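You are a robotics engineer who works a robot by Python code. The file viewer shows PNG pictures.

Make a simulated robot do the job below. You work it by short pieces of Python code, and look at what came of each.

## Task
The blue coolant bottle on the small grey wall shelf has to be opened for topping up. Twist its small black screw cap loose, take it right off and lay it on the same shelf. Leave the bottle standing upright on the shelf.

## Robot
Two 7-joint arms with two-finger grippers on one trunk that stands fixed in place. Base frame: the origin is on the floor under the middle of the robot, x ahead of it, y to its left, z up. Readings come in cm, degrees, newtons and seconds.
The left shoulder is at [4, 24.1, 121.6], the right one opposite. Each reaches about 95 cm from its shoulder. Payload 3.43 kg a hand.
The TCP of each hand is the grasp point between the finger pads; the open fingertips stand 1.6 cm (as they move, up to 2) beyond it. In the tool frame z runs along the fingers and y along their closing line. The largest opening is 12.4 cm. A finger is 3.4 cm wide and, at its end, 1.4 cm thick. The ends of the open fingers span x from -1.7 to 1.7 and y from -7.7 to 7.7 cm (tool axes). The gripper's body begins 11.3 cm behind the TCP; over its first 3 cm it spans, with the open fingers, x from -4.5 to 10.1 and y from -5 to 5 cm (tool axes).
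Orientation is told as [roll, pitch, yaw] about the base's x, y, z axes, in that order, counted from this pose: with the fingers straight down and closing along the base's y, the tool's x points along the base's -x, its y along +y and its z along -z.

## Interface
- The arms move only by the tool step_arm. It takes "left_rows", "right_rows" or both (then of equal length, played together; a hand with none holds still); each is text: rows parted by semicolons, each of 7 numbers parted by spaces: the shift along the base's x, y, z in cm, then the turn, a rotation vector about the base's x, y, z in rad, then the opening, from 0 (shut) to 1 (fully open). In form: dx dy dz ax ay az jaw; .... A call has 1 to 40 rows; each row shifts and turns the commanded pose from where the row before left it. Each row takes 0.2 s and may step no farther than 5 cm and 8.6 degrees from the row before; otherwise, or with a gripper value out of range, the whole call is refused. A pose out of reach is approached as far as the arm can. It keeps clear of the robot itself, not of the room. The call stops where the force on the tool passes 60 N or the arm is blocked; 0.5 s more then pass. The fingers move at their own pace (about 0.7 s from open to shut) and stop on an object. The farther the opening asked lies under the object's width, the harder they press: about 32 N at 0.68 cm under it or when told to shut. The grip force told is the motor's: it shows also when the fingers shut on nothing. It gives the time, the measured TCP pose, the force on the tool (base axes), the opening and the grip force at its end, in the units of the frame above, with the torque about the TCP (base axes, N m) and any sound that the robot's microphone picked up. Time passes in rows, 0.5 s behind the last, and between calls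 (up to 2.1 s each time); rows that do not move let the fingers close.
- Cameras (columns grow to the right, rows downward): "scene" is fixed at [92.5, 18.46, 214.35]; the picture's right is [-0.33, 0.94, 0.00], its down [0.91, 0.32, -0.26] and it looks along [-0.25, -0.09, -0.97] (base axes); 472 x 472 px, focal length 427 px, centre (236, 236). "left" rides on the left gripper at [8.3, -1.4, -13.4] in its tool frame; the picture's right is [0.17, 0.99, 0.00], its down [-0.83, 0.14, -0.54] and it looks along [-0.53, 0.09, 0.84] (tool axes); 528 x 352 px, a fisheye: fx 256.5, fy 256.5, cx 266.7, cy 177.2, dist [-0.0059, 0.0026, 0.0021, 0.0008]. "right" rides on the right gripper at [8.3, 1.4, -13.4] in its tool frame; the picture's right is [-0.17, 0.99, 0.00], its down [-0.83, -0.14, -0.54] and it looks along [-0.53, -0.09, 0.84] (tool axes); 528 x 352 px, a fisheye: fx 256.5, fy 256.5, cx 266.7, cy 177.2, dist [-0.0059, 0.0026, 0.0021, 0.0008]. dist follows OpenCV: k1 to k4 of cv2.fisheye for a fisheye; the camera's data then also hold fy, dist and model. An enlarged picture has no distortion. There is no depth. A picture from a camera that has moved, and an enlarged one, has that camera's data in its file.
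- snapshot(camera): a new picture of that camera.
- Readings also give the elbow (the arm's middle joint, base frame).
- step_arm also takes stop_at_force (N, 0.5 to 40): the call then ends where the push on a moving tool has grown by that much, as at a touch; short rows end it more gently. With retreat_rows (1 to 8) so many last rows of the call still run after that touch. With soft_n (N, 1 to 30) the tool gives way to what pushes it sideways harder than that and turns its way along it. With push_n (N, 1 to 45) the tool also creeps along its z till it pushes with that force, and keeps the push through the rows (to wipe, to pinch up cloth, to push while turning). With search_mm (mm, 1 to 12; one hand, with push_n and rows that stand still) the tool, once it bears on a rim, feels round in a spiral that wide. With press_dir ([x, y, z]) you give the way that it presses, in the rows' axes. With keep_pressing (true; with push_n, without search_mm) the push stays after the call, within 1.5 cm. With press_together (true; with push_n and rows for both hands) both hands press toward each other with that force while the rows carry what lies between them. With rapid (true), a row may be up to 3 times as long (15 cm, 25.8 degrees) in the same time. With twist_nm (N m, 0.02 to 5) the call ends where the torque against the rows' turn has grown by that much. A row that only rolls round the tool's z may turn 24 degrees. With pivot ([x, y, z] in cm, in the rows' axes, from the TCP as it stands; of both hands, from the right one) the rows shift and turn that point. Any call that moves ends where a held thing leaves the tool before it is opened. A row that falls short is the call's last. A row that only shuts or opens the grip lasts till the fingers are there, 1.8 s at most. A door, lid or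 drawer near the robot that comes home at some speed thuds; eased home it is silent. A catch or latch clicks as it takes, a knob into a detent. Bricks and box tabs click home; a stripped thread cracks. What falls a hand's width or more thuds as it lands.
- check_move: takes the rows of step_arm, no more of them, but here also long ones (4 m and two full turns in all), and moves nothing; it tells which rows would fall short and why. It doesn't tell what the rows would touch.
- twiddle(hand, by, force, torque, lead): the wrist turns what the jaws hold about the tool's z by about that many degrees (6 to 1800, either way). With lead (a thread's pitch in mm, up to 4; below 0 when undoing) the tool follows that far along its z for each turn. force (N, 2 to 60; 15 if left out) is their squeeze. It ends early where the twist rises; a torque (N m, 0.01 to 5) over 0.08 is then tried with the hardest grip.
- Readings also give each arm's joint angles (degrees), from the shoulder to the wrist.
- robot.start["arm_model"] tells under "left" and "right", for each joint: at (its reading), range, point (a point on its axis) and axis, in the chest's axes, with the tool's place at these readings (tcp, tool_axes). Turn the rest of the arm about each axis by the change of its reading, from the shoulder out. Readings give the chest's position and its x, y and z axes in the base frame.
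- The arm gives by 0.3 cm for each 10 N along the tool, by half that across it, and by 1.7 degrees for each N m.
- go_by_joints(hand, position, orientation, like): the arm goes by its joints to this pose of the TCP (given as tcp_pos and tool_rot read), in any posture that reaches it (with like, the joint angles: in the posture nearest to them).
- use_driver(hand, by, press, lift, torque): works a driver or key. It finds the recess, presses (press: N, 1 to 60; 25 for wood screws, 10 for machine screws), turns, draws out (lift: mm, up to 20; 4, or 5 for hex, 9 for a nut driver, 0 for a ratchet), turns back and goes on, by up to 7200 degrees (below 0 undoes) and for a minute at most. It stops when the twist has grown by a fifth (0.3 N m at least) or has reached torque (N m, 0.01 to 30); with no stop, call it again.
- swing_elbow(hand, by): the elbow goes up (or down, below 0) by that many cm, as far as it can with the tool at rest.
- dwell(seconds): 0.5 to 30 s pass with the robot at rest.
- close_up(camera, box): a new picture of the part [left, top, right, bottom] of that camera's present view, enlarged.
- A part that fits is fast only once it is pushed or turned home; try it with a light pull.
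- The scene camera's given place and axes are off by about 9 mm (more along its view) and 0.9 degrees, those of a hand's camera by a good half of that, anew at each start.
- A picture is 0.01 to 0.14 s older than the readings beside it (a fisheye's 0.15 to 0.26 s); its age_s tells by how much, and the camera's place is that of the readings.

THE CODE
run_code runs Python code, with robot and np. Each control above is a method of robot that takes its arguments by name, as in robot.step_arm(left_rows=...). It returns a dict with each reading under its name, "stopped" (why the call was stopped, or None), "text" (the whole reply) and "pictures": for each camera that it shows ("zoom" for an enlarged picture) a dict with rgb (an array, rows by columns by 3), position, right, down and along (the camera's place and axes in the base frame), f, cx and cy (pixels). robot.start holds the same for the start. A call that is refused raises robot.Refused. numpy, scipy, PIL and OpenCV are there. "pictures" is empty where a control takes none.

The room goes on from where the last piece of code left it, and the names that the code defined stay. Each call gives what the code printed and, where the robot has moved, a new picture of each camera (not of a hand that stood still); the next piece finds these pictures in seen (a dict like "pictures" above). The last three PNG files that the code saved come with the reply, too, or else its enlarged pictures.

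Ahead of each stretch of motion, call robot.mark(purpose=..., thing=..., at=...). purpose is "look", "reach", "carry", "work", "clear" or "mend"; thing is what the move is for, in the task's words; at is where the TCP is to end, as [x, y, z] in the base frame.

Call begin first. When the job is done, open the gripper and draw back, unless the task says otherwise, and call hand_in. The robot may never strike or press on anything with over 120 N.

Request:
begin()

```text
The code runs in /workdir/runs/start0.
time: 0.0
left_tcp_pos: [30.93, 14.32, 137.82]
left_tool_rot: [0.1, 0.0, 3.4]
left_contact_force: [-0.1, 0.0, 0.8]
left_torque: [0.01, 0.03, -0.02]
left_opening: 12.43
left_grasp_force: 0.1
left_joint angles: [140.9, 35.5, -82.2, 100.1, -101.8, 152.0, -160.5]
left_elbow: [23.78, 42.56, 146.31]
right_tcp_pos: [32.78, -9.43, 133.92]
right_tool_rot: [0.1, 0.0, 3.3]
right_contact_force: [-0.3, -0.8, -0.7]
right_torque: [0.0, 0.01, 0.0]
right_opening: 12.39
right_grasp_force: 0.0
right_joint angles: [136.1, 30.1, -82.3, 101.9, -95.1, 138.5, -153.4]
right_elbow: [26.8, -39.55, 145.84]
chest position: [0.01, 0.0, 121.52]
chest axes: [[1.0, 0.0, 0.0], [0.0, 1.0, 0.0], [0.0, 0.0, 1.0]]
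at 0 s; pictures: scene, right, left
```

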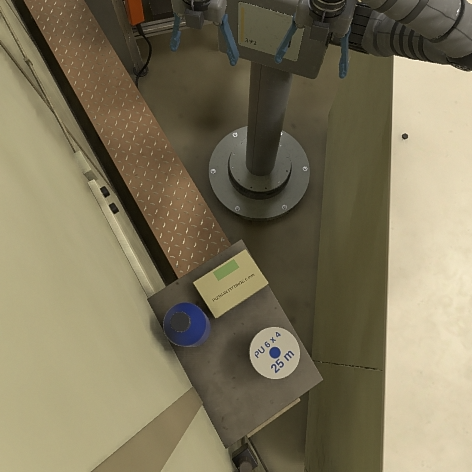

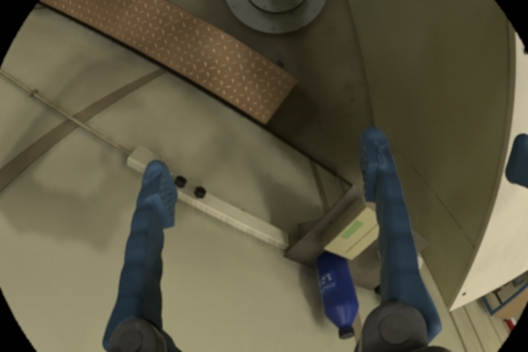

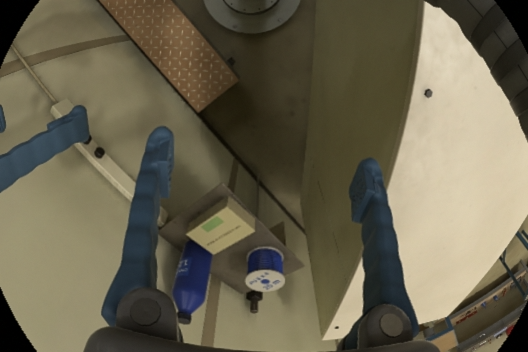

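```python
import cv2
from PIL import Image
S=robot.start
print(S.keys())
for k,p in S['pictures'].items():
    print(k,{a:b for a,b in p.items() if a!='rgb'})
print(S['arm_model'])
z1=robot.close_up(camera='scene',box=[130,220,350,460])
z2=robot.close_up(camera='left',box=[140,170,320,340])
z3=robot.close_up(camera='right',box=[270,180,440,350])
for z in (z1,z2,z3):
    print(z['text']); print({a:b for a,b in z['pictures']['zoom'].items() if a!='rgb'}, z['pictures']['zoom']['rgb'].shape)
```

```text
dict_keys(['stopped', 'text', 'time', 'left_tcp_pos', 'left_tool_rot', 'left_contact_force', 'left_torque', 'left_opening', 'left_grasp_force', 'left_joint angles', 'left_elbow', 'right_tcp_pos', 'right_tool_rot', 'right_contact_force', 'right_torque', 'right_opening', 'right_grasp_force', 'right_joint angles', 'right_elbow', 'chest position', 'chest axes', 'pictures', 'arm_model'])
scene {'position': array([ 92.5 ,  18.46, 214.35]), 'right': array([-0.331 ,  0.9436,  0.    ]), 'down': array([ 0.9111,  0.3195, -0.2605]), 'along': array([-0.2459, -0.0862, -0.9655]), 'f': 427.3, 'cx': 236.0, 'cy': 236.0, 'age_s': 0.079}
right {'position': array([ 24.39,  -8.49, 147.29]), 'right': array([0.1082, 0.9941, 0.0017]), 'down': array([ 0.8376, -0.0921,  0.5385]), 'along': array([ 0.5356, -0.0569, -0.8425]), 'f': 256.5, 'cx': 266.7, 'cy': 177.2, 'fy': 256.5, 'dist': array([-0.0059,  0.0026,  0.0021,  0.0008]), 'model': 'fisheye', 'age_s': 0.191}
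left {'position': array([ 22.7 ,  12.46, 151.2 ]), 'right': array([-2.247e-01,  9.745e-01,  5.000e-04]), 'down': array([0.82  , 0.1889, 0.5403]), 'along': array([ 0.5264,  0.1218, -0.8415]), 'f': 256.5, 'cx': 266.7, 'cy': 177.2, 'fy': 256.5, 'dist': array([-0.0059,  0.0026,  0.0021,  0.0008]), 'model': 'fisheye', 'age_s': 0.228}
{'left': {'at': [140.85, 35.47, -82.24, 100.08, -101.81, 152.01, -160.46], 'range': [[-66.0, 170.0], [-23.0, 147.0], [-147.0, 147.0], [2.0, 144.0], [-164.0, 164.0], [-164.0, 164.0], [-172.0, 172.0]], 'point': [[4.0, 16.83, 0.0], [4.0, 24.12, 0.0], [9.65, 30.5, 6.94], [23.64, 42.86, 24.79], [27.11, 34.66, 31.42], [30.83, 14.39, 40.75], [30.83, 14.38, 35.25]], 'axis': [[0.0, -1.0, 0.0], [-0.7755, 0.0, 0.6313], [-0.5142, -0.5803, -0.6316], [0.8179, -0.1099, -0.5648], [-0.1643, 0.8961, -0.4124], [0.2402, 0.8322, 0.4997], [0.0002, 0.0005, 1.0]], 'slides': [False, False, False, False, False, False, False], 'tcp': [30.82, 14.38, 16.25], 'tool_axes': [[-0.9982, -0.06, 0.0002], [-0.06, 0.9982, -0.0004], [-0.0002, -0.0005, -1.0]]}, 'right': {'at': [136.08, 30.15, -82.28, 101.91, -95.07, 138.48, -153.38], 'range': [[-66.0, 170.0], [-23.0, 147.0], [-147.0, 147.0], [2.0, 144.0], [-164.0, 164.0], [-164.0, 164.0], [-172.0, 172.0]], 'point': [[4.0, -16.84, 0.0], [4.0, -24.13, 0.0], [10.59, -29.64, 6.84], [26.75, -39.84, 24.22], [30.01, -30.79, 29.76], [32.71, -9.48, 36.85], [32.71, -9.47, 31.35]], 'axis': [[0.0, -1.0, 0.0], [0.7203, 0.0, -0.6937], [0.5998, -0.5022, 0.6229], [-0.7606, -0.1162, 0.6388], [0.1193, 0.9421, 0.3134], [-0.4326, 0.7514, -0.4982], [-0.0004, 0.0024, -1.0]], 'slides': [False, False, False, False, False, False, False], 'tcp': [32.7, -9.42, 12.35], 'tool_axes': [[-0.9983, -0.0582, 0.0003], [-0.0582, 0.9983, 0.0024], [-0.0004, 0.0024, -1.0]]}}
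1.97 times; it has an f, cx and cy of its own
{'position': array([ 92.5 ,  18.46, 214.35]), 'right': array([-0.331 ,  0.9436,  0.    ]), 'down': array([ 0.9111,  0.3195, -0.2605]), 'along': array([-0.2459, -0.0862, -0.9655]), 'f': 840.4, 'cx': 228.1, 'cy': 31.5, 'age_s': 0.079} (472, 472, 3)
2.32 times; it has an f, cx and cy of its own
{'position': array([ 22.7 ,  12.46, 151.2 ]), 'right': array([-2.247e-01,  9.745e-01,  5.000e-04]), 'down': array([0.82  , 0.1889, 0.5403]), 'along': array([ 0.5264,  0.1218, -0.8415]), 'f': 596.2, 'cx': 381.2, 'cy': 28.0, 'age_s': 0.228} (528, 528, 3)
2.08 times; it has an f, cx and cy of its own
{'position': array([ 24.39,  -8.49, 147.29]), 'right': array([0.1082, 0.9941, 0.0017]), 'down': array([ 0.8376, -0.0921,  0.5385]), 'along': array([ 0.5356, -0.0569, -0.8425]), 'f': 534.2, 'cx': -6.9, 'cy': -5.7, 'age_s': 0.191} (528, 528, 3)
at 0 s; pictures: 002_zoom.png, 003_zoom.png, 004_zoom.png
```

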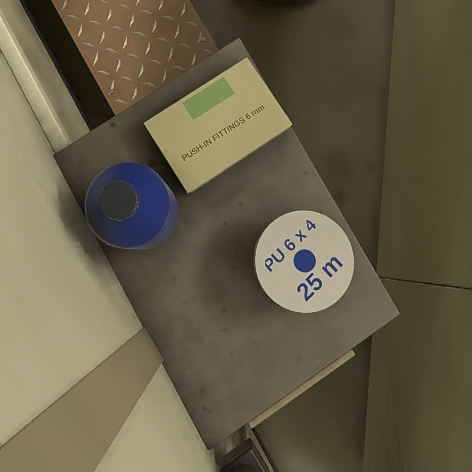

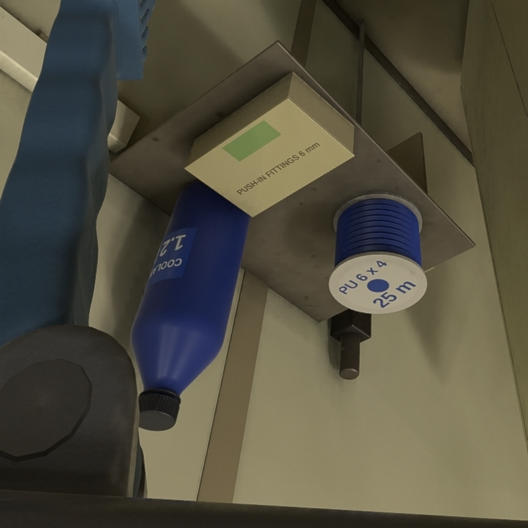

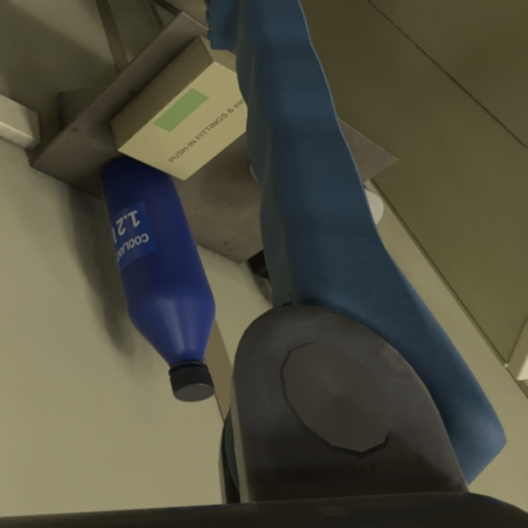

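```python
np.set_printoptions(precision=2,suppress=True)
def ray(p,u,v):
    if p.get('model')=='fisheye':
        K=np.array([[p['f'],0,p['cx']],[0,p['fy'],p['cy']],[0,0,1.]])
        xy=cv2.fisheye.undistortPoints(np.array([[[u,v]]],float),K,np.array(p['dist']))[0,0]
    else: xy=((u-p['cx'])/p['f'],(v-p['cy'])/p['f'])
    d=p['along']+xy[0]*p['right']+xy[1]*p['down']
    return p['position'],d/np.linalg.norm(d)
def proj(p,X):
    X=np.atleast_2d(X)-p['position']
    c=np.stack([X@p['right'],X@p['down'],X@p['along']],1)
    if p.get('model')=='fisheye':
        r=np.hypot(c[:,0],c[:,1]);th=np.arctan2(r,c[:,2]);k=p['dist']
        td=th*(1+k[0]*th**2+k[1]*th**4+k[2]*th**6+k[3]*th**8)
        return np.stack([p['cx']+p['f']*td*c[:,0]/r,p['cy']+p['fy']*td*c[:,1]/r],1)
    return np.stack([p['cx']+p['f']*c[:,0]/c[:,2],p['cy']+p['f']*c[:,1]/c[:,2]],1)
def tri(*obs):
    A=np.zeros((3,3));b=np.zeros(3);R=[]
    for p,u,v in obs:
        o,d=ray(p,u,v);M=np.eye(3)-np.outer(d,d);A+=M;b+=M@o;R.append((M,o))
    X=np.linalg.solve(A,b)
    return X,np.array([np.linalg.norm(M@(X-o)) for M,o in R])
def onz(p,u,v,z):
    o,d=ray(p,u,v);return o+d*(z-o[2])/d[2]
a,b,c=[z['pictures']['zoom'] for z in (z1,z2,z3)]
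print('cap top',tri((a,118,200),(b,157,419),(c,194,392)))
print('shelf c1',tri((a,239,38),(b,279,41),(c,182,12)))
print('shelf c2',tri((a,53,154),(b,106,166),(c,30,164)))
print('shelf c3',tri((a,399,314),(b,475,244),(c,398,159)))
print('shelf c4',tri((a,210,451),(b,321,322),(c,240,262)))
print('box',tri((a,144,122),(b,185,168),(c,118,150)),tri((a,188,193),(b,252,217),(c,185,180)),tri((a,291,125),(b,354,155)),tri((a,247,57),(b,289,98),(c,213,62)))
print('spool',tri((a,304,261),(b,378,285)))
z4=robot.close_up(camera='scene',box=[145,285,225,365])
z5=robot.close_up(camera='left',box=[145,235,240,330])
z6=robot.close_up(camera='right',box=[290,245,390,345])
```

```text
cap top (array([ 90.71,   5.3 , 122.63]), array([0.02, 0.27, 0.27]))
shelf c1 (array([62.41,  9.76, 95.  ]), array([0.15, 0.21, 0.25]))
shelf c2 (array([87.24, -9.8 , 94.95]), array([0.15, 0.16, 0.16]))
shelf c3 (array([91.62, 42.62, 95.14]), array([0.1 , 0.36, 0.36]))
shelf c4 (array([116.05,  24.04,  95.02]), array([0.19, 0.21, 0.12]))
box (array([ 79.31,   1.6 , 100.37]), array([0.09, 0.21, 0.15])) (array([ 86.26,  10.51, 100.36]), array([0.13, 0.32, 0.22])) (array([73.  , 20.77, 99.83]), array([0.01, 0.01])) (array([ 65.98,  12.06, 100.23]), array([0.1 , 0.17, 0.18]))
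spool (array([ 89.66,  27.54, 104.95]), array([0.03, 0.03]))
at 0 s; pictures: 005_zoom.png, 006_zoom.png, 007_zoom.png
```

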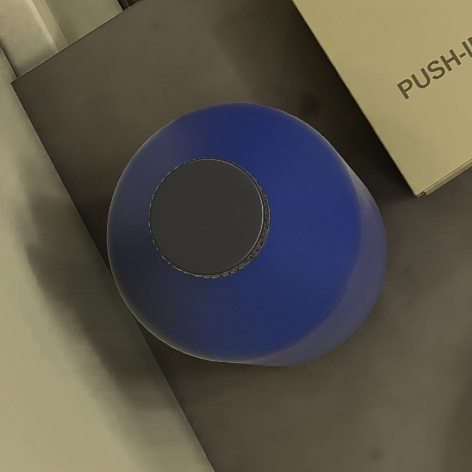

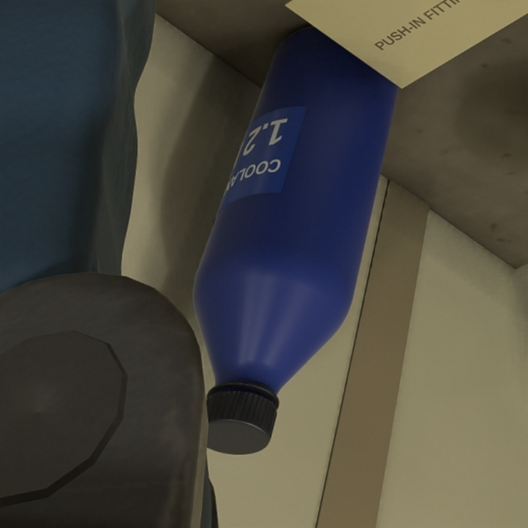

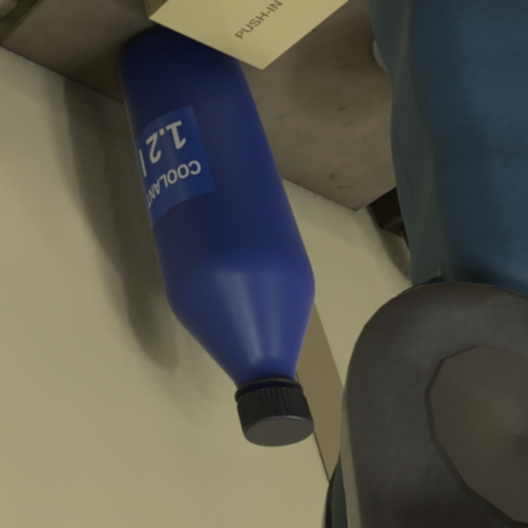

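```python
P=S['pictures']
d,e,f=[z['pictures']['zoom'] for z in (z4,z5,z6)]
print('cap top',tri((d,206.5,217),(e,238,436),(f,279,430)))
print('cap top hands only',tri((e,238,436),(f,279,430)))
print('dot on left top',tri((P['scene'],405,136),(P['left'],428,93)))
print('knobs',tri((P['scene'],104,191),(P['right'],180,181)),tri((P['scene'],113,208),(P['right'],200,192),(P['left'],99,152)))
for k in ('scene','left','right'):
    im=Image.fromarray(P[k]['rgb']); im.resize((im.width*2,im.height*2),Image.LANCZOS).save(k+'_big.png')
```

```text
cap top (array([ 90.73,   5.32, 122.69]), array([0.02, 0.22, 0.22]))
cap top hands only (array([ 90.69,   5.31, 122.7 ]), array([0.22, 0.22]))
dot on left top (array([ 23.95,  43.26, 109.63]), array([0.28, 0.28]))
knobs (array([ 60.31, -36.99,  88.47]), array([0.23, 0.23])) (array([ 64.49, -32.09,  88.76]), array([0.39, 0.03, 0.39]))
at 0 s; pictures: scene_big.png, left_big.png, right_big.png
```

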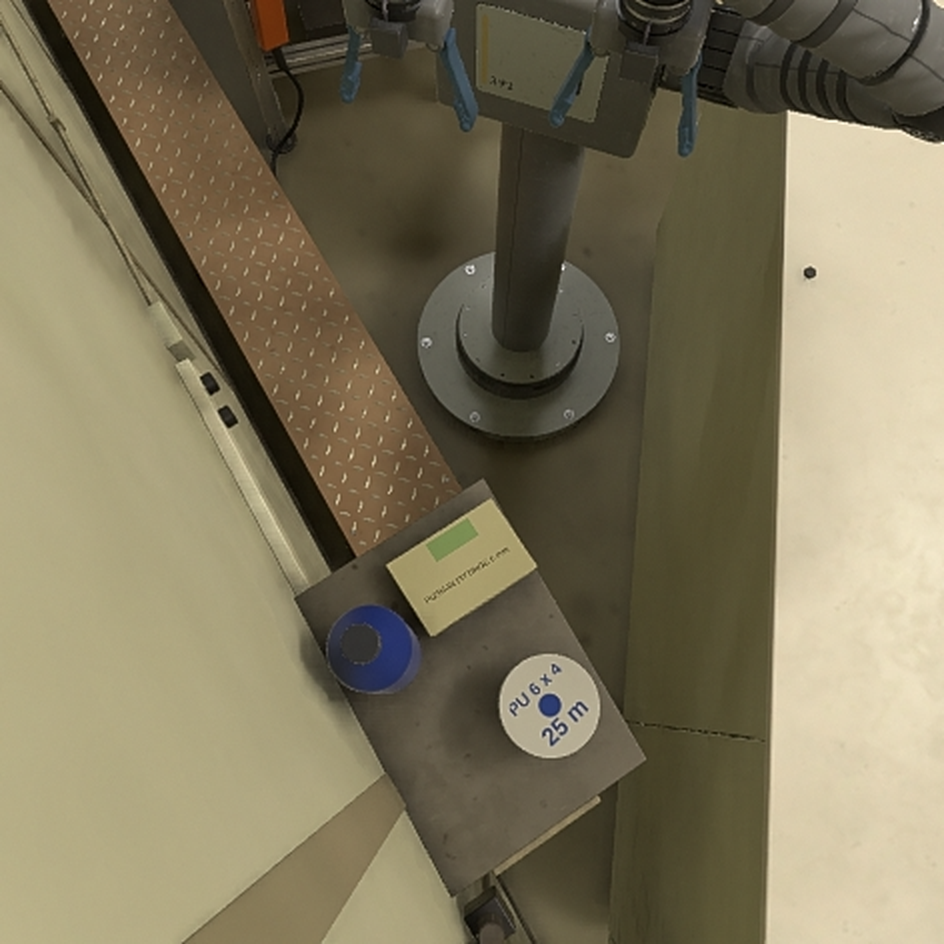

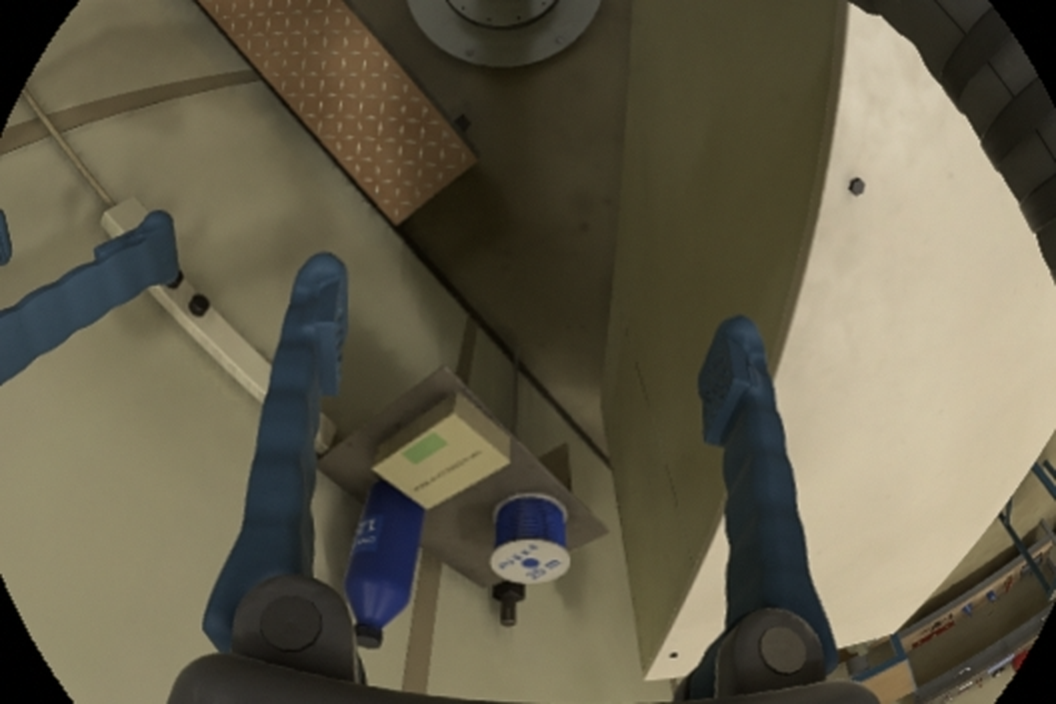

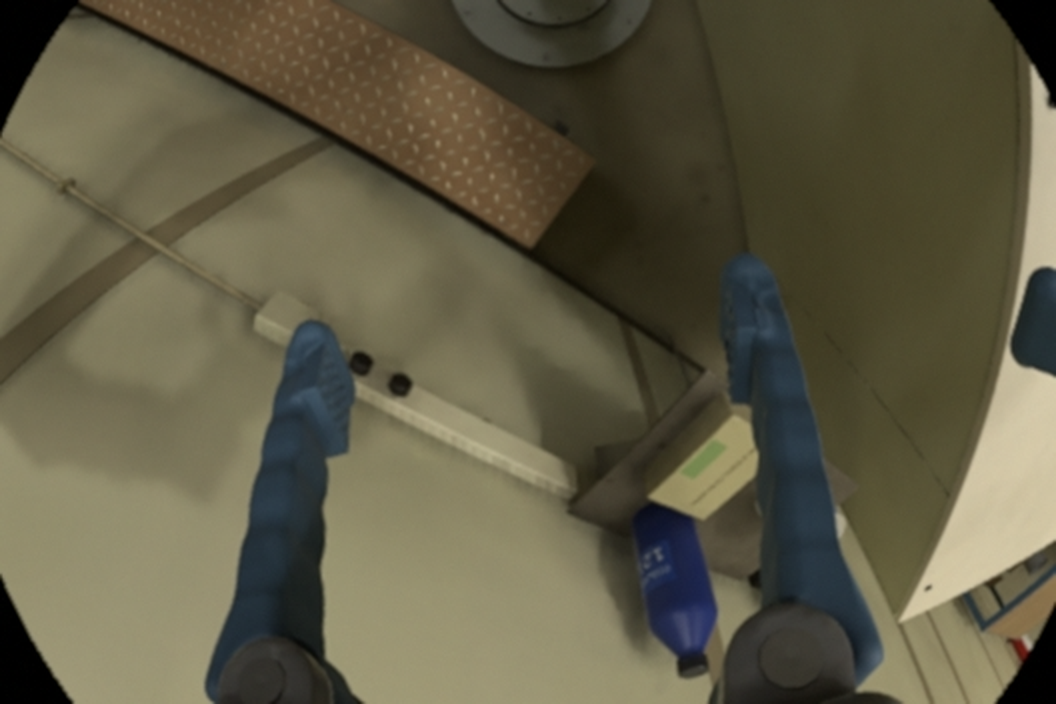

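```python
from scipy.spatial.transform import Rotation as Rot, Slerp
print('cab corner',tri((P['left'],646/2,679/2),(P['right'],900/2,620/2)))
for uv in [(392,60),(389,236),(383,470)]: print(onz(P['scene'],*uv,109))
B=np.array([90.72,5.32])
def prof(p,u,v,B=B):
    o,dd=ray(p,u,v); t=((B-o[:2])@dd[:2])/(dd[:2]@dd[:2]); X=o+t*dd
    return round(np.linalg.norm(X[:2]-B),2),round(X[2],2)
for uv in [(195,288),(353,295),(268,70),(396,105),(216,384),(277,395),(278,400),(271,438),(207,395)]: print('L',uv,prof(e,*uv))
for uv in [(165,292),(315,285),(122,75),(250,85),(237,386),(296,374),(236,400),(303,390),(245,434),(313,425)]: print('R',uv,prof(f,*uv))
print('cap dia',np.linalg.norm(onz(d,150,217,122.7)-onz(d,263,217,122.7)),np.linalg.norm(onz(d,209,157,122.2)-onz(d,209,278,122.2)))
print('body',onz(d,233,103,113),onz(d,233,361,113),onz(d,107,232,113),onz(d,361,232,113))
AM=S['arm_model'];CH=np.array(S['chest position'])
def fk(h,q):
    m=AM[h];R=np.eye(3);t=np.zeros(3);pts=[]
    for i in range(7):
        p=np.array(m['point'][i]);ax=np.array(m['axis'][i]);ax=ax/np.linalg.norm(ax)
        pts.append(R@p+t+CH)
        Ri=Rot.from_rotvec(ax*np.radians(q[i]-m['at'][i])).as_matrix()
        t=t+R@(p-Ri@p);R=R@Ri
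    return R@np.array(m['tcp'])+t+CH,R@np.array(m['tool_axes']).T,np.array(pts)
R0=np.diag([-1.,1,-1])
def rpy2R(r): return Rot.from_euler('xyz',r,degrees=True).as_matrix()@R0
def R2rpy(R): return Rot.from_matrix(R@R0.T).as_euler('xyz',degrees=True)
print(fk('left',S['left_joint angles'])); print(rpy2R(S['left_tool_rot']))
for q4 in (2,5,10,20,30,40):
    p=fk('left',[90,0,0,q4,0,0,0])[2];print(q4,np.linalg.norm(p[5]-p[1]))
for q6 in (0,30,60,90,120,150,164):
    t,R,p=fk('left',[90,0,0,2,0,q6,0]);fa=p[5]-p[4];print(q6,np.degrees(np.arccos(fa@R[:,2]/np.linalg.norm(fa))))
```

```text
cab corner (array([125.23,  61.35, 110.11]), array([0.18, 0.18]))
[  1.41  34.01 109.  ]
[ 52.74  45.92 109.  ]
[105.73  57.76 109.  ]
L (195, 288) (np.float64(5.13), np.float64(114.8))
L (353, 295) (np.float64(4.66), np.float64(113.4))
L (268, 70) (np.float64(5.55), np.float64(97.56))
L (396, 105) (np.float64(4.66), np.float64(98.09))
L (216, 384) (np.float64(2.08), np.float64(119.95))
L (277, 395) (np.float64(1.56), np.float64(119.99))
L (278, 400) (np.float64(1.69), np.float64(120.25))
L (271, 438) (np.float64(1.87), np.float64(122.32))
L (207, 395) (np.float64(2.38), np.float64(120.62))
R (165, 292) (np.float64(5.12), np.float64(114.23))
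R (315, 285) (np.float64(4.76), np.float64(115.3))
R (122, 75) (np.float64(4.98), np.float64(96.22))
R (250, 85) (np.float64(5.01), np.float64(99.61))
R (237, 386) (np.float64(1.87), np.float64(120.33))
R (296, 374) (np.float64(1.88), np.float64(120.14))
R (236, 400) (np.float64(2.14), np.float64(121.08))
R (303, 390) (np.float64(2.01), np.float64(121.05))
R (245, 434) (np.float64(2.1), np.float64(122.91))
R (313, 425) (np.float64(1.98), np.float64(122.92))
cap dia 4.035669193792002 4.271574832490993
body [ 86.02   3.32 113.  ] [ 95.34   6.92 113.  ] [ 92.38   0.46 113.  ] [ 89.07   9.91 113.  ]
(array([ 30.8 ,  14.39, 137.8 ]), array([[-1.  , -0.06,  0.  ],
       [-0.06,  1.  , -0.  ],
       [-0.  , -0.  , -1.  ]]), array([[  4.01,  16.83, 121.52],
       [  4.01,  24.12, 121.52],
       [  9.65,  30.5 , 128.46],
       [ 23.62,  42.88, 146.32],
       [ 27.08,  34.68, 152.96],
       [ 30.78,  14.41, 162.3 ],
       [ 30.79,  14.4 , 156.8 ]]))
[[-1.   -0.06 -0.  ]
 [-0.06  1.    0.  ]
 [ 0.    0.   -1.  ]]
2 70.00234806042884
5 70.10995690930493
10 70.18274900522955
20 69.92856787398831
30 69.14341499179336
40 67.83330834036542
code4:29: RuntimeWarning: invalid value encountered in arccos
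  t,R,p=fk('left',[90,0,0,2,0,q6,0]);fa=p[5]-p[4];print(q6,np.degrees(np.arccos(fa@R[:,2]/np.linalg.norm(fa))))
0 nan
30 25.902154358265246
60 51.31232018836918
90 75.51398749725475
120 97.16861061348817
150 113.53205583170347
164 118.07832884550464
at 0 s; pictures: none, as the robot has not moved
```

```python
def Raz(az,pitch,roll=0):
    # tool z at azimuth az, pitched down by pitch; roll 0 = camera (tool x) up/forward
    az,p=np.radians([az,pitch]);z=np.array([np.cos(p)*np.cos(az),np.cos(p)*np.sin(az),-np.sin(p)])
    x=np.array([np.sin(p)*np.cos(az),np.sin(p)*np.sin(az),np.cos(p)])
    return np.stack([x,np.cross(z,x),z],1)@Rot.from_euler('z',roll,degrees=True).as_matrix()
def ik(h,q,p,R,n=60):
    q=np.array(q,float)
    for _ in range(n):
        t,Rc,pts=fk(h,q)
        er=np.r_[(p-t),30*Rot.from_matrix(R@Rc.T).as_rotvec()]
        if np.linalg.norm(er)<0.02:break
        J=np.zeros((6,7))
        for i in range(7):
            q2=q.copy();q2[i]+=.1;t2,R2,_=fk(h,q2);J[:,i]=np.r_[t2-t,30*Rot.from_matrix(R2@Rc.T).as_rotvec()]/.1
        dq=J.T@np.linalg.solve(J@J.T+1e-4*np.eye(6),er);q+=dq*min(1,8/np.abs(dq).max())
    return q,np.linalg.norm(er),pts
def rows(poses,p0,R_0):
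    out=[]
    for p,R,j in poses:
        v=Rot.from_matrix(R@R_0.T).as_rotvec();dp=p-p0
        out.append('%.3f %.3f %.3f %.5f %.5f %.5f %.3f'%(*dp,*v,j));p0,R_0=p,R
    return '; '.join(out)
def maxstep(r):
    A=np.array([[float(x) for x in s.split()] for s in r.split(';')]);return len(A),np.linalg.norm(A[:,:3],axis=1).max(),np.degrees(np.linalg.norm(A[:,3:6],axis=1).max())
def pose(r,h): return np.array(r[h+'_tcp_pos'],float),rpy2R(r[h+'_tool_rot'])
def trap(n,a=0.2):
    t=(np.arange(n)+.5)/n;v=np.minimum(1,np.minimum(t,1-t)/a);return np.cumsum(v)/v.sum()
def bez(ps,s):
    ps=[np.array(p,float) for p in ps]
    while len(ps)>1: ps=[(1-s)*x+s*y for x,y in zip(ps,ps[1:])]
    return ps[0]
pL,RL=pose(S,'left');pR,RR=pose(S,'right')
print(Raz(3.4,90,180)-RL)
G=np.array([90.72,5.2,107.5]);RG=Raz(-26,12);PRE=G-13*RG[:,2]
for sg in (1,-1):
    ps=[(bez([pL,[48,17,135],PRE-14*RG[:,2]+[0,0,3],PRE],s),Raz(3.4-29.4*s,90-78*s,sg*180*(1-s)),1) for s in trap(34,.15)]
    q=S['left_joint angles']
    for i,(p,R,_) in enumerate(ps+[(G,RG,1)]):
        q,er,pts=ik('left',q,p,R)
        if i%4==1 or i>32:print(i,p,q.round(0),round(er,2),pts[3].round(0),pts[5].round(0))
    r=rows(ps,pL,RL);print(maxstep(r))
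    print(robot.check_move(left_rows=rows(ps+[(G,RG,1)],pL,RL))['text'])
```

```text
[[-0. -0.  0.]
 [-0.  0. -0.]
 [-0. -0. -0.]]
1 [ 31.63  14.43 137.7 ] [ 141.   35.  -83.  100. -103.  152. -159.] 0.0 [ 24.  43. 146.] [ 31.  14. 162.]
5 [ 37.11  15.15 136.17] [ 137.   37.  -82.  101. -111.  146. -143.] 0.0 [ 25.  44. 145.] [ 33.  15. 160.]
9 [ 44.37  15.76 132.93] [ 128.   39.  -78.  105. -121.  137. -118.] 0.0 [ 28.  45. 141.] [ 36.  16. 156.]
13 [ 51.59  15.96 128.71] [ 115.   42.  -72.  110. -132.  125.  -92.] 0.0 [ 30.  46. 135.] [ 39.  18. 150.]
17 [ 58.63  15.69 123.96] [  99.   43.  -66.  112. -144.  112.  -67.] 0.0 [ 32.  47. 127.] [ 43.  19. 142.]
21 [ 65.38  14.91 119.15] [  82.   42.  -58.  111. -155.   97.  -43.] 0.0 [ 33.  47. 119.] [ 47.  20. 134.]
25 [ 71.67  13.57 114.74] [  64.   37.  -48.  105. -163.   78.  -21.] 0.0 [ 33.  44. 110.] [ 51.  21. 126.]
29 [ 77.23  11.7  111.28] [  52.   27.  -36.   95. -163.   58.   -7.] 0.0 [ 32.  39. 103.] [ 56.  21. 118.]
33 [ 79.29  10.77 110.2 ] [  48.   22.  -32.   89. -160.   50.   -3.] 0.0 [ 32.  36. 101.] [ 58.  21. 115.]
34 [ 90.72   5.2  107.5 ] [  63.    6.  -36.   49. -143.   30.  -17.] 0.01 [ 38.  26. 107.] [ 69.  16. 113.]
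(34, np.float64(2.129851872783645), np.float64(6.539667411097146))
every row is in reach
1 [ 31.63  14.43 137.7 ] [ 141.   35.  -83.  100. -102.  151. -164.] 0.01 [ 24.  43. 146.] [ 31.  14. 162.]
5 [ 37.11  15.15 136.17] [ 140.   37.  -86.  101. -106.  142. -184.] 0.0 [ 24.  44. 145.] [ 33.  15. 160.]
9 [ 44.37  15.76 132.93] [ 135.   40.  -87.  105. -111.  127. -207.] 0.0 [ 25.  45. 143.] [ 36.  16. 156.]
13 [ 51.59  15.96 128.71] [ 128.   43.  -89.  110. -117.  110. -227.] 0.0 [ 27.  47. 139.] [ 39.  18. 150.]
17 [ 58.63  15.69 123.96] [ 120.   46.  -92.  112. -125.   91. -246.] 0.0 [ 28.  48. 135.] [ 43.  19. 142.]
21 [ 65.38  14.91 119.15] [ 112.   47.  -97.  111. -135.   71. -263.] 0.0 [ 29.  49. 131.] [ 47.  20. 134.]
25 [ 71.67  13.57 114.74] [ 104.   45. -101.  105. -148.   50. -274.] 0.0 [ 31.  48. 128.] [ 51.  21. 126.]
29 [ 77.23  11.7  111.28] [  95.   41. -102.   95. -169.   33. -279.] 0.0 [ 34.  46. 123.] [ 56.  21. 118.]
33 [ 79.29  10.77 110.2 ] [  90.   39. -100.   89. -180.   28. -280.] 0.0 [ 35.  45. 121.] [ 58.  21. 115.]
34 [ 90.72   5.2  107.5 ] [  87.   15. -102.   49. -170.    8. -276.] 0.01 [ 40.  31. 119.] [ 69.  16. 113.]
(34, np.float64(2.129851872783645), np.float64(7.7231994286850325))
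left hand would fall short: row 5, 6, 7, 8, 9, 10, 11, 12, 13, 14, 15, 16, 17, 18, 19, 20, 21, 22, 23, 24, 25, 26, 27, 28, 29, 30 (row 5: joint 7 at its end (1 is at the shoulder); short by 0.9 cm and 4.0 degrees; another posture of the arm reaches the last pose)
at 0 s; pictures: scene
```

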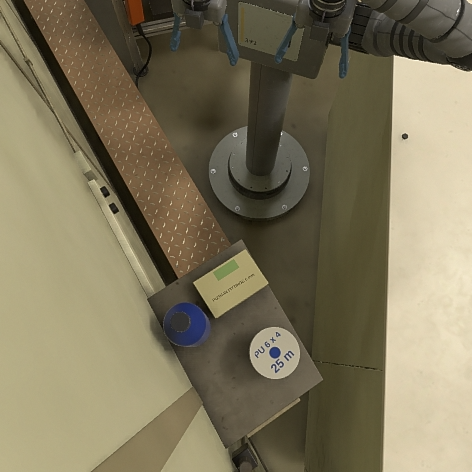

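```python
def cabd(p):
    n=np.array([0.222,-0.975]);h=(p[:2]-np.array([52.7,45.7]))@n;v=p[2]-110
    return np.hypot(max(h,0),max(v,0)) if (h>0 or v>0) else max(h,v)
def walld(p): return (p[:2]-np.array([87.24,-9.8]))@np.array([-0.761,0.648])
def sim(h,q,ps,every=4):
    for i,(p,R,_) in enumerate(ps):
        q,er,pts=ik(h,q,p,R)
        if i%every==every-1 or i==len(ps)-1:print(i,p.round(1),q.round(0),round(er,2),'elb',pts[3].round(0),'wr',pts[5].round(0),'cab %.1f wall %.1f'%(cabd(pts[3]),walld(pts[3])))
    return q
def line(p0,R_0,p1,R1,n,j,a=.25):
    sl=Slerp([0,1],Rot.from_matrix([R_0,R1]))
    return [(p0+(np.array(p1)-p0)*s,sl(min(s,1)).as_matrix(),j) for s in trap(n,a)]
G=np.array([90.72,5.2,109]);RG=Raz(-26,12);PRE=G-7.5*RG[:,2]+[0,0,11]
ps=[(bez([pL,[52,14,139],[72,13,130],PRE],s),Raz(3.4-29.4*s,90-78*s,180*(1-s)),1) for s in trap(30,.15)]
ps2=line(PRE,RG,G,RG,10,1)
q=sim('left',S['left_joint angles'],ps+ps2,3)
r=robot.check_move(left_rows=rows(ps+ps2,pL,RL));print({k:v for k,v in r.items() if k!='pictures'},maxstep(rows(ps,pL,RL)))
```

```text
2 [ 33.4  14.3 137.9] [ 141.   35.  -84.   98. -105.  151. -157.] 0.0 elb [ 24.  42. 146.] wr [ 32.  14. 162.] cab 36.4 wall 82.1
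5 [ 40.2  14.1 137.7] [ 138.   34.  -84.   95. -113.  145. -142.] 0.0 elb [ 26.  42. 146.] wr [ 35.  14. 162.] cab 35.5 wall 80.4
8 [ 47.3  13.9 136.8] [ 131.   33.  -80.   93. -122.  137. -123.] 0.0 elb [ 28.  42. 143.] wr [ 39.  15. 160.] cab 33.1 wall 78.3
11 [ 54.3  13.5 135.3] [ 122.   33.  -75.   93. -131.  129. -103.] 0.0 elb [ 31.  42. 139.] wr [ 42.  15. 157.] cab 29.4 wall 76.1
14 [ 60.9  13.  133.3] [ 112.   33.  -69.   93. -140.  119.  -82.] 0.0 elb [ 34.  42. 135.] wr [ 46.  16. 152.] cab 24.6 wall 74.1
17 [ 67.1  12.3 130.9] [ 100.   32.  -62.   93. -148.  107.  -61.] 0.0 elb [ 36.  41. 129.] wr [ 49.  17. 147.] cab 18.7 wall 72.2
20 [ 72.9  11.4 128.2] [  88.   29.  -53.   91. -155.   94.  -42.] 0.0 elb [ 37.  40. 122.] wr [ 53.  18. 141.] cab 12.3 wall 70.2
23 [ 78.3  10.2 125.3] [  76.   24.  -43.   86. -160.   80.  -26.] 0.0 elb [ 38.  37. 115.] wr [ 57.  19. 135.] cab 7.4 wall 67.9
26 [ 82.7   8.9 122.6] [  66.   17.  -33.   79. -161.   64.  -14.] 0.0 elb [ 38.  33. 110.] wr [ 61.  19. 129.] cab 9.1 wall 65.4
29 [ 84.1   8.4 121.6] [  64.   13.  -29.   76. -160.   58.  -11.] 0.0 elb [ 38.  31. 108.] wr [ 63.  19. 127.] cab 10.8 wall 64.4
32 [ 85.7   7.7 118.6] [  63.   11.  -29.   71. -159.   53.  -12.] 0.0 elb [ 37.  30. 107.] wr [ 64.  18. 124.] cab 12.0 wall 63.6
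35 [ 88.3   6.4 113.6] [  62.    8.  -28.   62. -155.   44.  -16.] 0.0 elb [ 37.  28. 107.] wr [ 67.  17. 119.] cab 14.3 wall 62.1
38 [ 90.5   5.3 109.3] [  63.    4.  -28.   50. -148.   35.  -22.] 0.0 elb [ 38.  25. 107.] wr [ 69.  16. 114.] cab 16.6 wall 60.3
39 [ 90.7   5.2 109. ] [  63.    4.  -28.   49. -147.   34.  -22.] 0.01 elb [ 38.  25. 107.] wr [ 69.  16. 114.] cab 16.8 wall 60.2
{'stopped': None, 'text': 'every row is in reach', 'every row is in reach': ''} (30, np.float64(2.4464558038108923), np.float64(7.414329813766305))
at 0 s; pictures: scene
```

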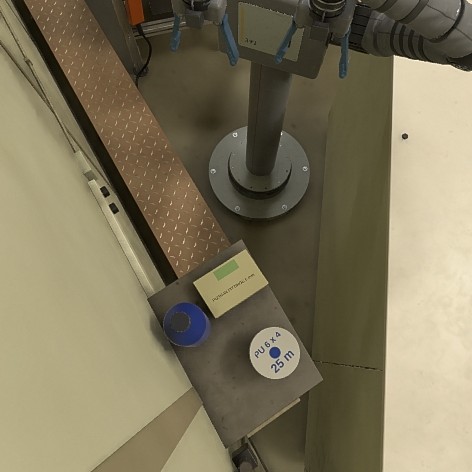

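```python
PRE=G-9*RG[:,2]+[0,0,16]
ps=[(bez([pL,[52,14,140],[72,13,135],PRE],s),Raz(3.4-29.4*s,90-78*s,180*(1-s)),1) for s in trap(28,.15)]
q=sim('left',S['left_joint angles'],ps,4)
rr=rows(ps,pL,RL);print(maxstep(rr))
ck=robot.check_move(left_rows=rr)['text'];print(ck)
if ck.startswith('every'):
    robot.mark(purpose='reach',thing='blue coolant bottle',at=[float(x) for x in PRE])
    r=robot.step_arm(left_rows=rr);print(r['text']);cL=(PRE,RG)
```

```text
3 [ 36.   14.2 138.2] [ 140.   34.  -84.   96. -108.  149. -152.] 0.0 elb [ 24.  42. 146.] wr [ 33.  14. 163.] cab 36.5 wall 81.5
7 [ 46.3  13.9 138.2] [ 134.   32.  -82.   91. -121.  140. -128.] 0.0 elb [ 27.  41. 144.] wr [ 38.  14. 161.] cab 34.3 wall 78.6
11 [ 56.1  13.4 137.1] [ 122.   32.  -74.   90. -133.  127.  -99.] 0.0 elb [ 31.  41. 140.] wr [ 43.  15. 158.] cab 29.6 wall 75.4
15 [ 65.1  12.6 135.1] [ 108.   31.  -64.   89. -144.  113.  -70.] 0.0 elb [ 35.  41. 133.] wr [ 48.  17. 152.] cab 22.8 wall 72.4
19 [ 73.2  11.5 132.3] [  91.   28.  -52.   87. -154.   96.  -42.] 0.0 elb [ 38.  39. 124.] wr [ 53.  18. 145.] cab 14.5 wall 69.4
23 [ 80.    9.9 128.8] [  75.   20.  -37.   82. -160.   75.  -19.] 0.0 elb [ 39.  35. 115.] wr [ 59.  19. 136.] cab 8.8 wall 66.1
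27 [ 82.8   9.1 126.9] [  69.   15.  -29.   78. -160.   64.  -11.] 0.0 elb [ 38.  32. 111.] wr [ 61.  20. 132.] cab 10.2 wall 64.3
(28, np.float64(2.619507396439262), np.float64(7.940027997644637))
every row is in reach
time: 6.2
left_tcp_pos: [82.74, 9.16, 126.92]
left_tool_rot: [0.4, 77.9, 154.6]
left_contact_force: [-0.2, 0.9, 0.4]
left_torque: [-0.05, 0.03, -0.01]
left_opening: 12.43
left_grasp_force: 0.0
left_joint angles: [74.7, 22.9, -44.2, 78.1, -151.5, 56.2, 2.4]
left_elbow: [38.06, 36.38, 114.83]
right_tcp_pos: [32.77, -9.44, 133.92]
right_tool_rot: [0.1, 0.0, 3.3]
right_contact_force: [0.2, 0.2, 0.6]
right_torque: [-0.02, 0.0, -0.01]
right_opening: 12.39
right_grasp_force: 0.1
right_joint angles: [136.1, 30.1, -82.3, 101.9, -95.1, 138.5, -153.4]
right_elbow: [26.8, -39.55, 145.84]
left joints allow a turn about the tool's z of: [280.0, -190.0]
chest position: [0.01, -0.01, 121.52]
chest axes: [[1.0, 0.0, 0.0], [0.0, 1.0, 0.0], [0.0, 0.0, 1.0]]
at 6 s; pictures: scene, left
```

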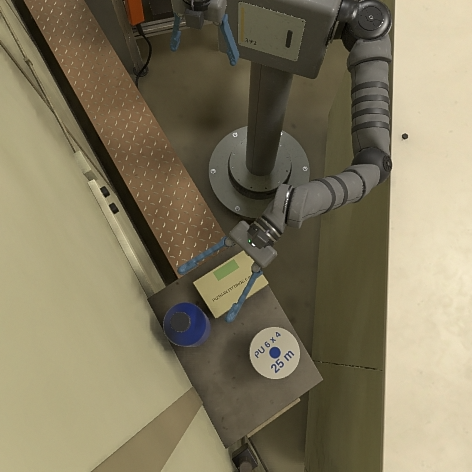

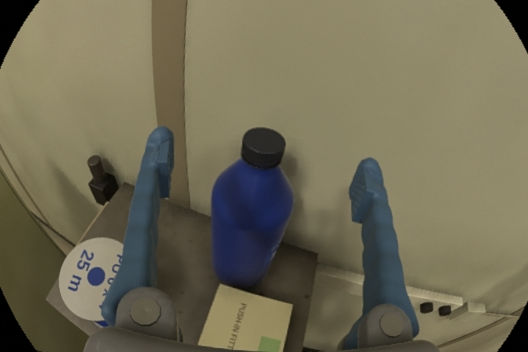

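```python
def zoom(cam,box): return robot.close_up(camera=cam,box=box)['pictures']['zoom']
def circ(c,rad,R=np.eye(3),n=72):
    t=np.linspace(0,2*np.pi,n);return np.array(c)+rad*(np.outer(np.cos(t),R[:,0])+np.outer(np.sin(t),R[:,1]))
def draw(p,sets,name,sc=2):
    im=cv2.resize(np.ascontiguousarray(p['rgb']),None,fx=sc,fy=sc,interpolation=cv2.INTER_CUBIC)
    for X in sets:
        for u,v in proj(p,X): cv2.circle(im,(int(round(u*sc)),int(round(v*sc))),1,(255,40,40),-1)
    Image.fromarray(im).save(name)
g=zoom('left',[160,105,350,295]);s2=zoom('scene',[150,220,290,360])
bs=[circ([*B,122.7],2.05),circ([*B,120.5],2.1),circ([*B,114.2],4.95),circ([*B,95],4.95)]
draw(g,bs,'o1.png')
p,R=pose(r,'left')
tips=np.array([p+R@np.array([0,y,z]) for y in (-7.7,-6.2,6.2,7.7) for z in (0,1.6)])
draw(s2,bs+[tips],'o2.png');draw(seen['left'],bs+[tips],'o3.png')
```

```text
at 6 s; pictures: o1.png, o2.png, o3.png
```

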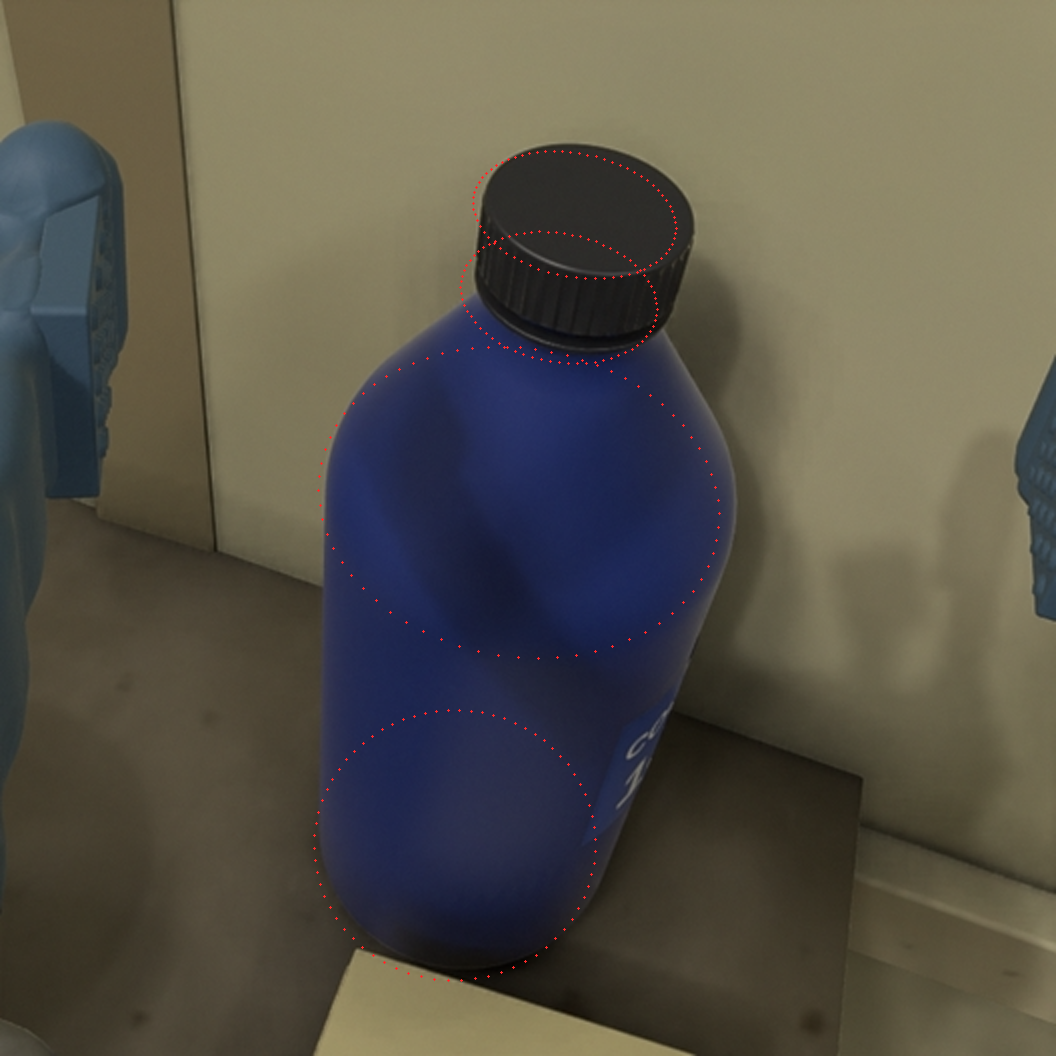

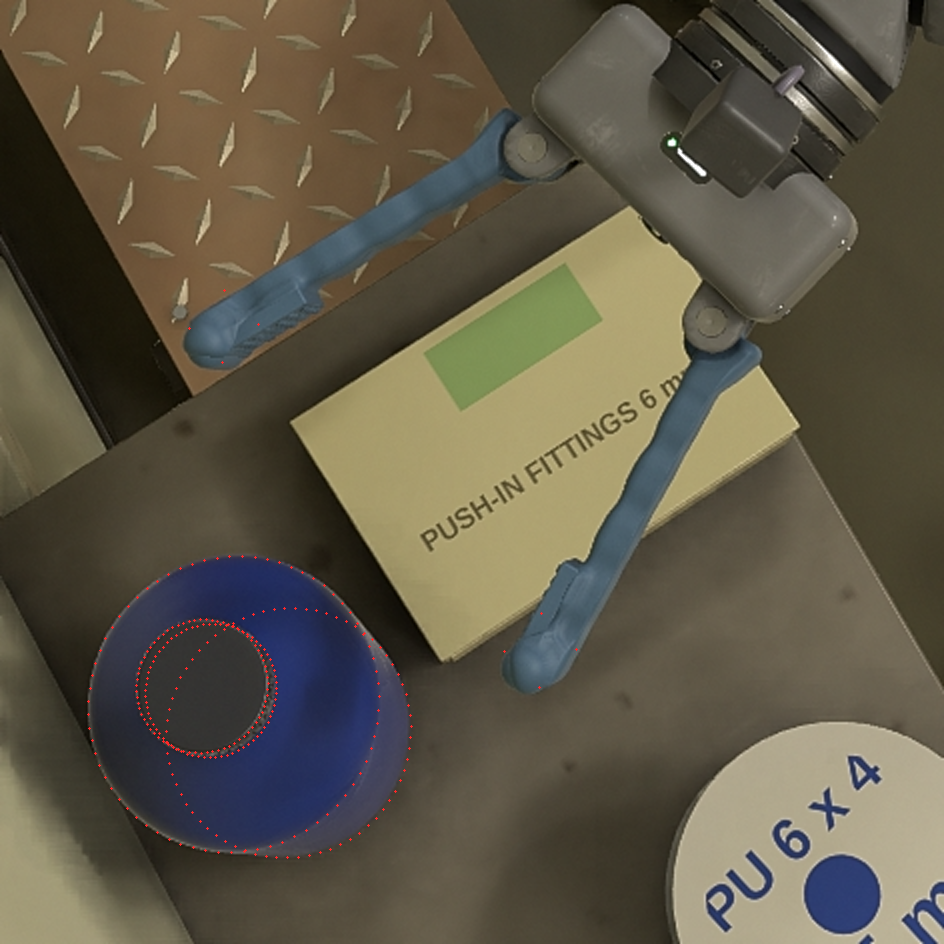

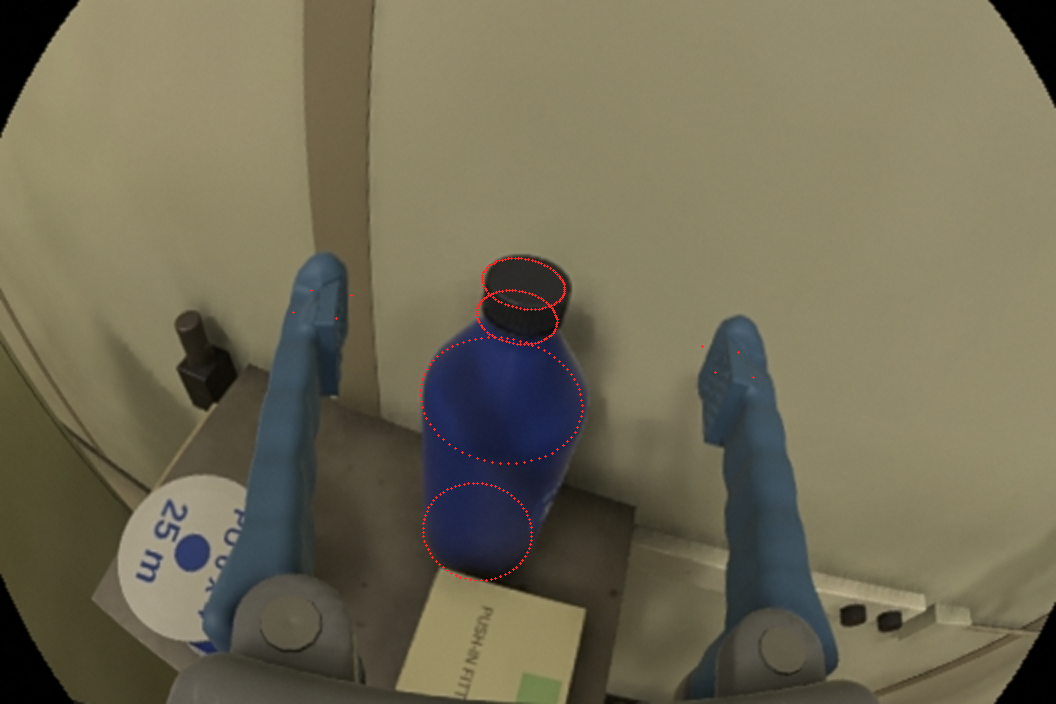

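```python
G=np.array([90.72,5.25,110.3])-0.2*RG[:,2]
ps=[(bez([PRE,G-2.5*RG[:,2]+[0,0,8],G],s),RG,1) for s in trap(11,.3)]
q=sim('left',r['left_joint angles'],ps,2)
rr=rows(ps,*cL);print(maxstep(rr))
ck=robot.check_move(left_rows=rr)['text'];print(ck)
Lpre=seen['left']
if ck.startswith('every'):
    robot.mark(purpose='reach',thing='blue coolant bottle',at=[float(x) for x in G])
    r=robot.step_arm(left_rows=rr);print(r['text']);cL=(G,RG)
    s3=zoom('scene',[140,240,280,380]);p,R=pose(r,'left')
    tips=np.array([p+R@np.array([0,y,z]) for y in (-7.7,-6.2,0,6.2,7.7) for z in (0,1.6)])
    draw(s3,[circ([*B,110.3],4.95),tips],'o2.png')
```

```text
1 [ 83.7   8.7 125.6] [  74.   22.  -44.   76. -151.   54.    2.] 0.0 elb [ 38.  36. 114.] wr [ 62.  19. 131.] cab 7.8 wall 66.7
3 [ 85.9   7.6 121.9] [  72.   18.  -44.   70. -151.   48.    0.] 0.0 elb [ 38.  34. 113.] wr [ 64.  18. 127.] cab 9.0 wall 65.3
5 [ 88.    6.6 117.7] [  70.   15.  -44.   63. -149.   42.   -2.] 0.0 elb [ 39.  32. 111.] wr [ 66.  17. 123.] cab 10.8 wall 63.8
7 [ 89.7   5.8 113.3] [  68.   12.  -44.   56. -146.   35.   -5.] 0.0 elb [ 39.  30. 110.] wr [ 68.  16. 118.] cab 12.6 wall 62.5
9 [ 90.5   5.4 110.7] [  68.   10.  -44.   52. -143.   30.   -7.] 0.0 elb [ 39.  28. 110.] wr [ 69.  16. 116.] cab 13.7 wall 61.8
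10 [ 90.5   5.3 110.3] [  67.   10.  -44.   51. -142.   30.   -7.] 0.0 elb [ 39.  28. 110.] wr [ 69.  16. 115.] cab 13.8 wall 61.7
(11, np.float64(2.505472809670861), np.float64(0.0))
every row is in reach
time: 8.8
left_tcp_pos: [90.55, 5.46, 110.15]
left_tool_rot: [0.1, 77.9, 154.2]
left_contact_force: [0.3, 0.0, 0.8]
left_torque: [0.03, 0.03, -0.04]
left_opening: 12.43
left_grasp_force: 0.0
left_joint angles: [67.4, 10.1, -44.6, 51.0, -142.1, 29.8, -7.3]
left_elbow: [38.59, 28.34, 109.37]
right_tcp_pos: [32.77, -9.43, 133.92]
right_tool_rot: [0.1, 0.0, 3.3]
right_contact_force: [0.1, 0.5, 0.3]
right_torque: [0.0, -0.01, -0.03]
right_opening: 12.39
right_grasp_force: 0.1
right_joint angles: [136.1, 30.1, -82.3, 101.9, -95.1, 138.5, -153.4]
right_elbow: [26.8, -39.55, 145.84]
left joints allow a turn about the tool's z of: [250.0, -220.0]
chest position: [0.01, 0.0, 121.52]
chest axes: [[1.0, 0.0, 0.0], [0.0, 1.0, 0.0], [0.0, 0.0, 1.0]]
at 9 s; pictures: scene, left, o2.png
```

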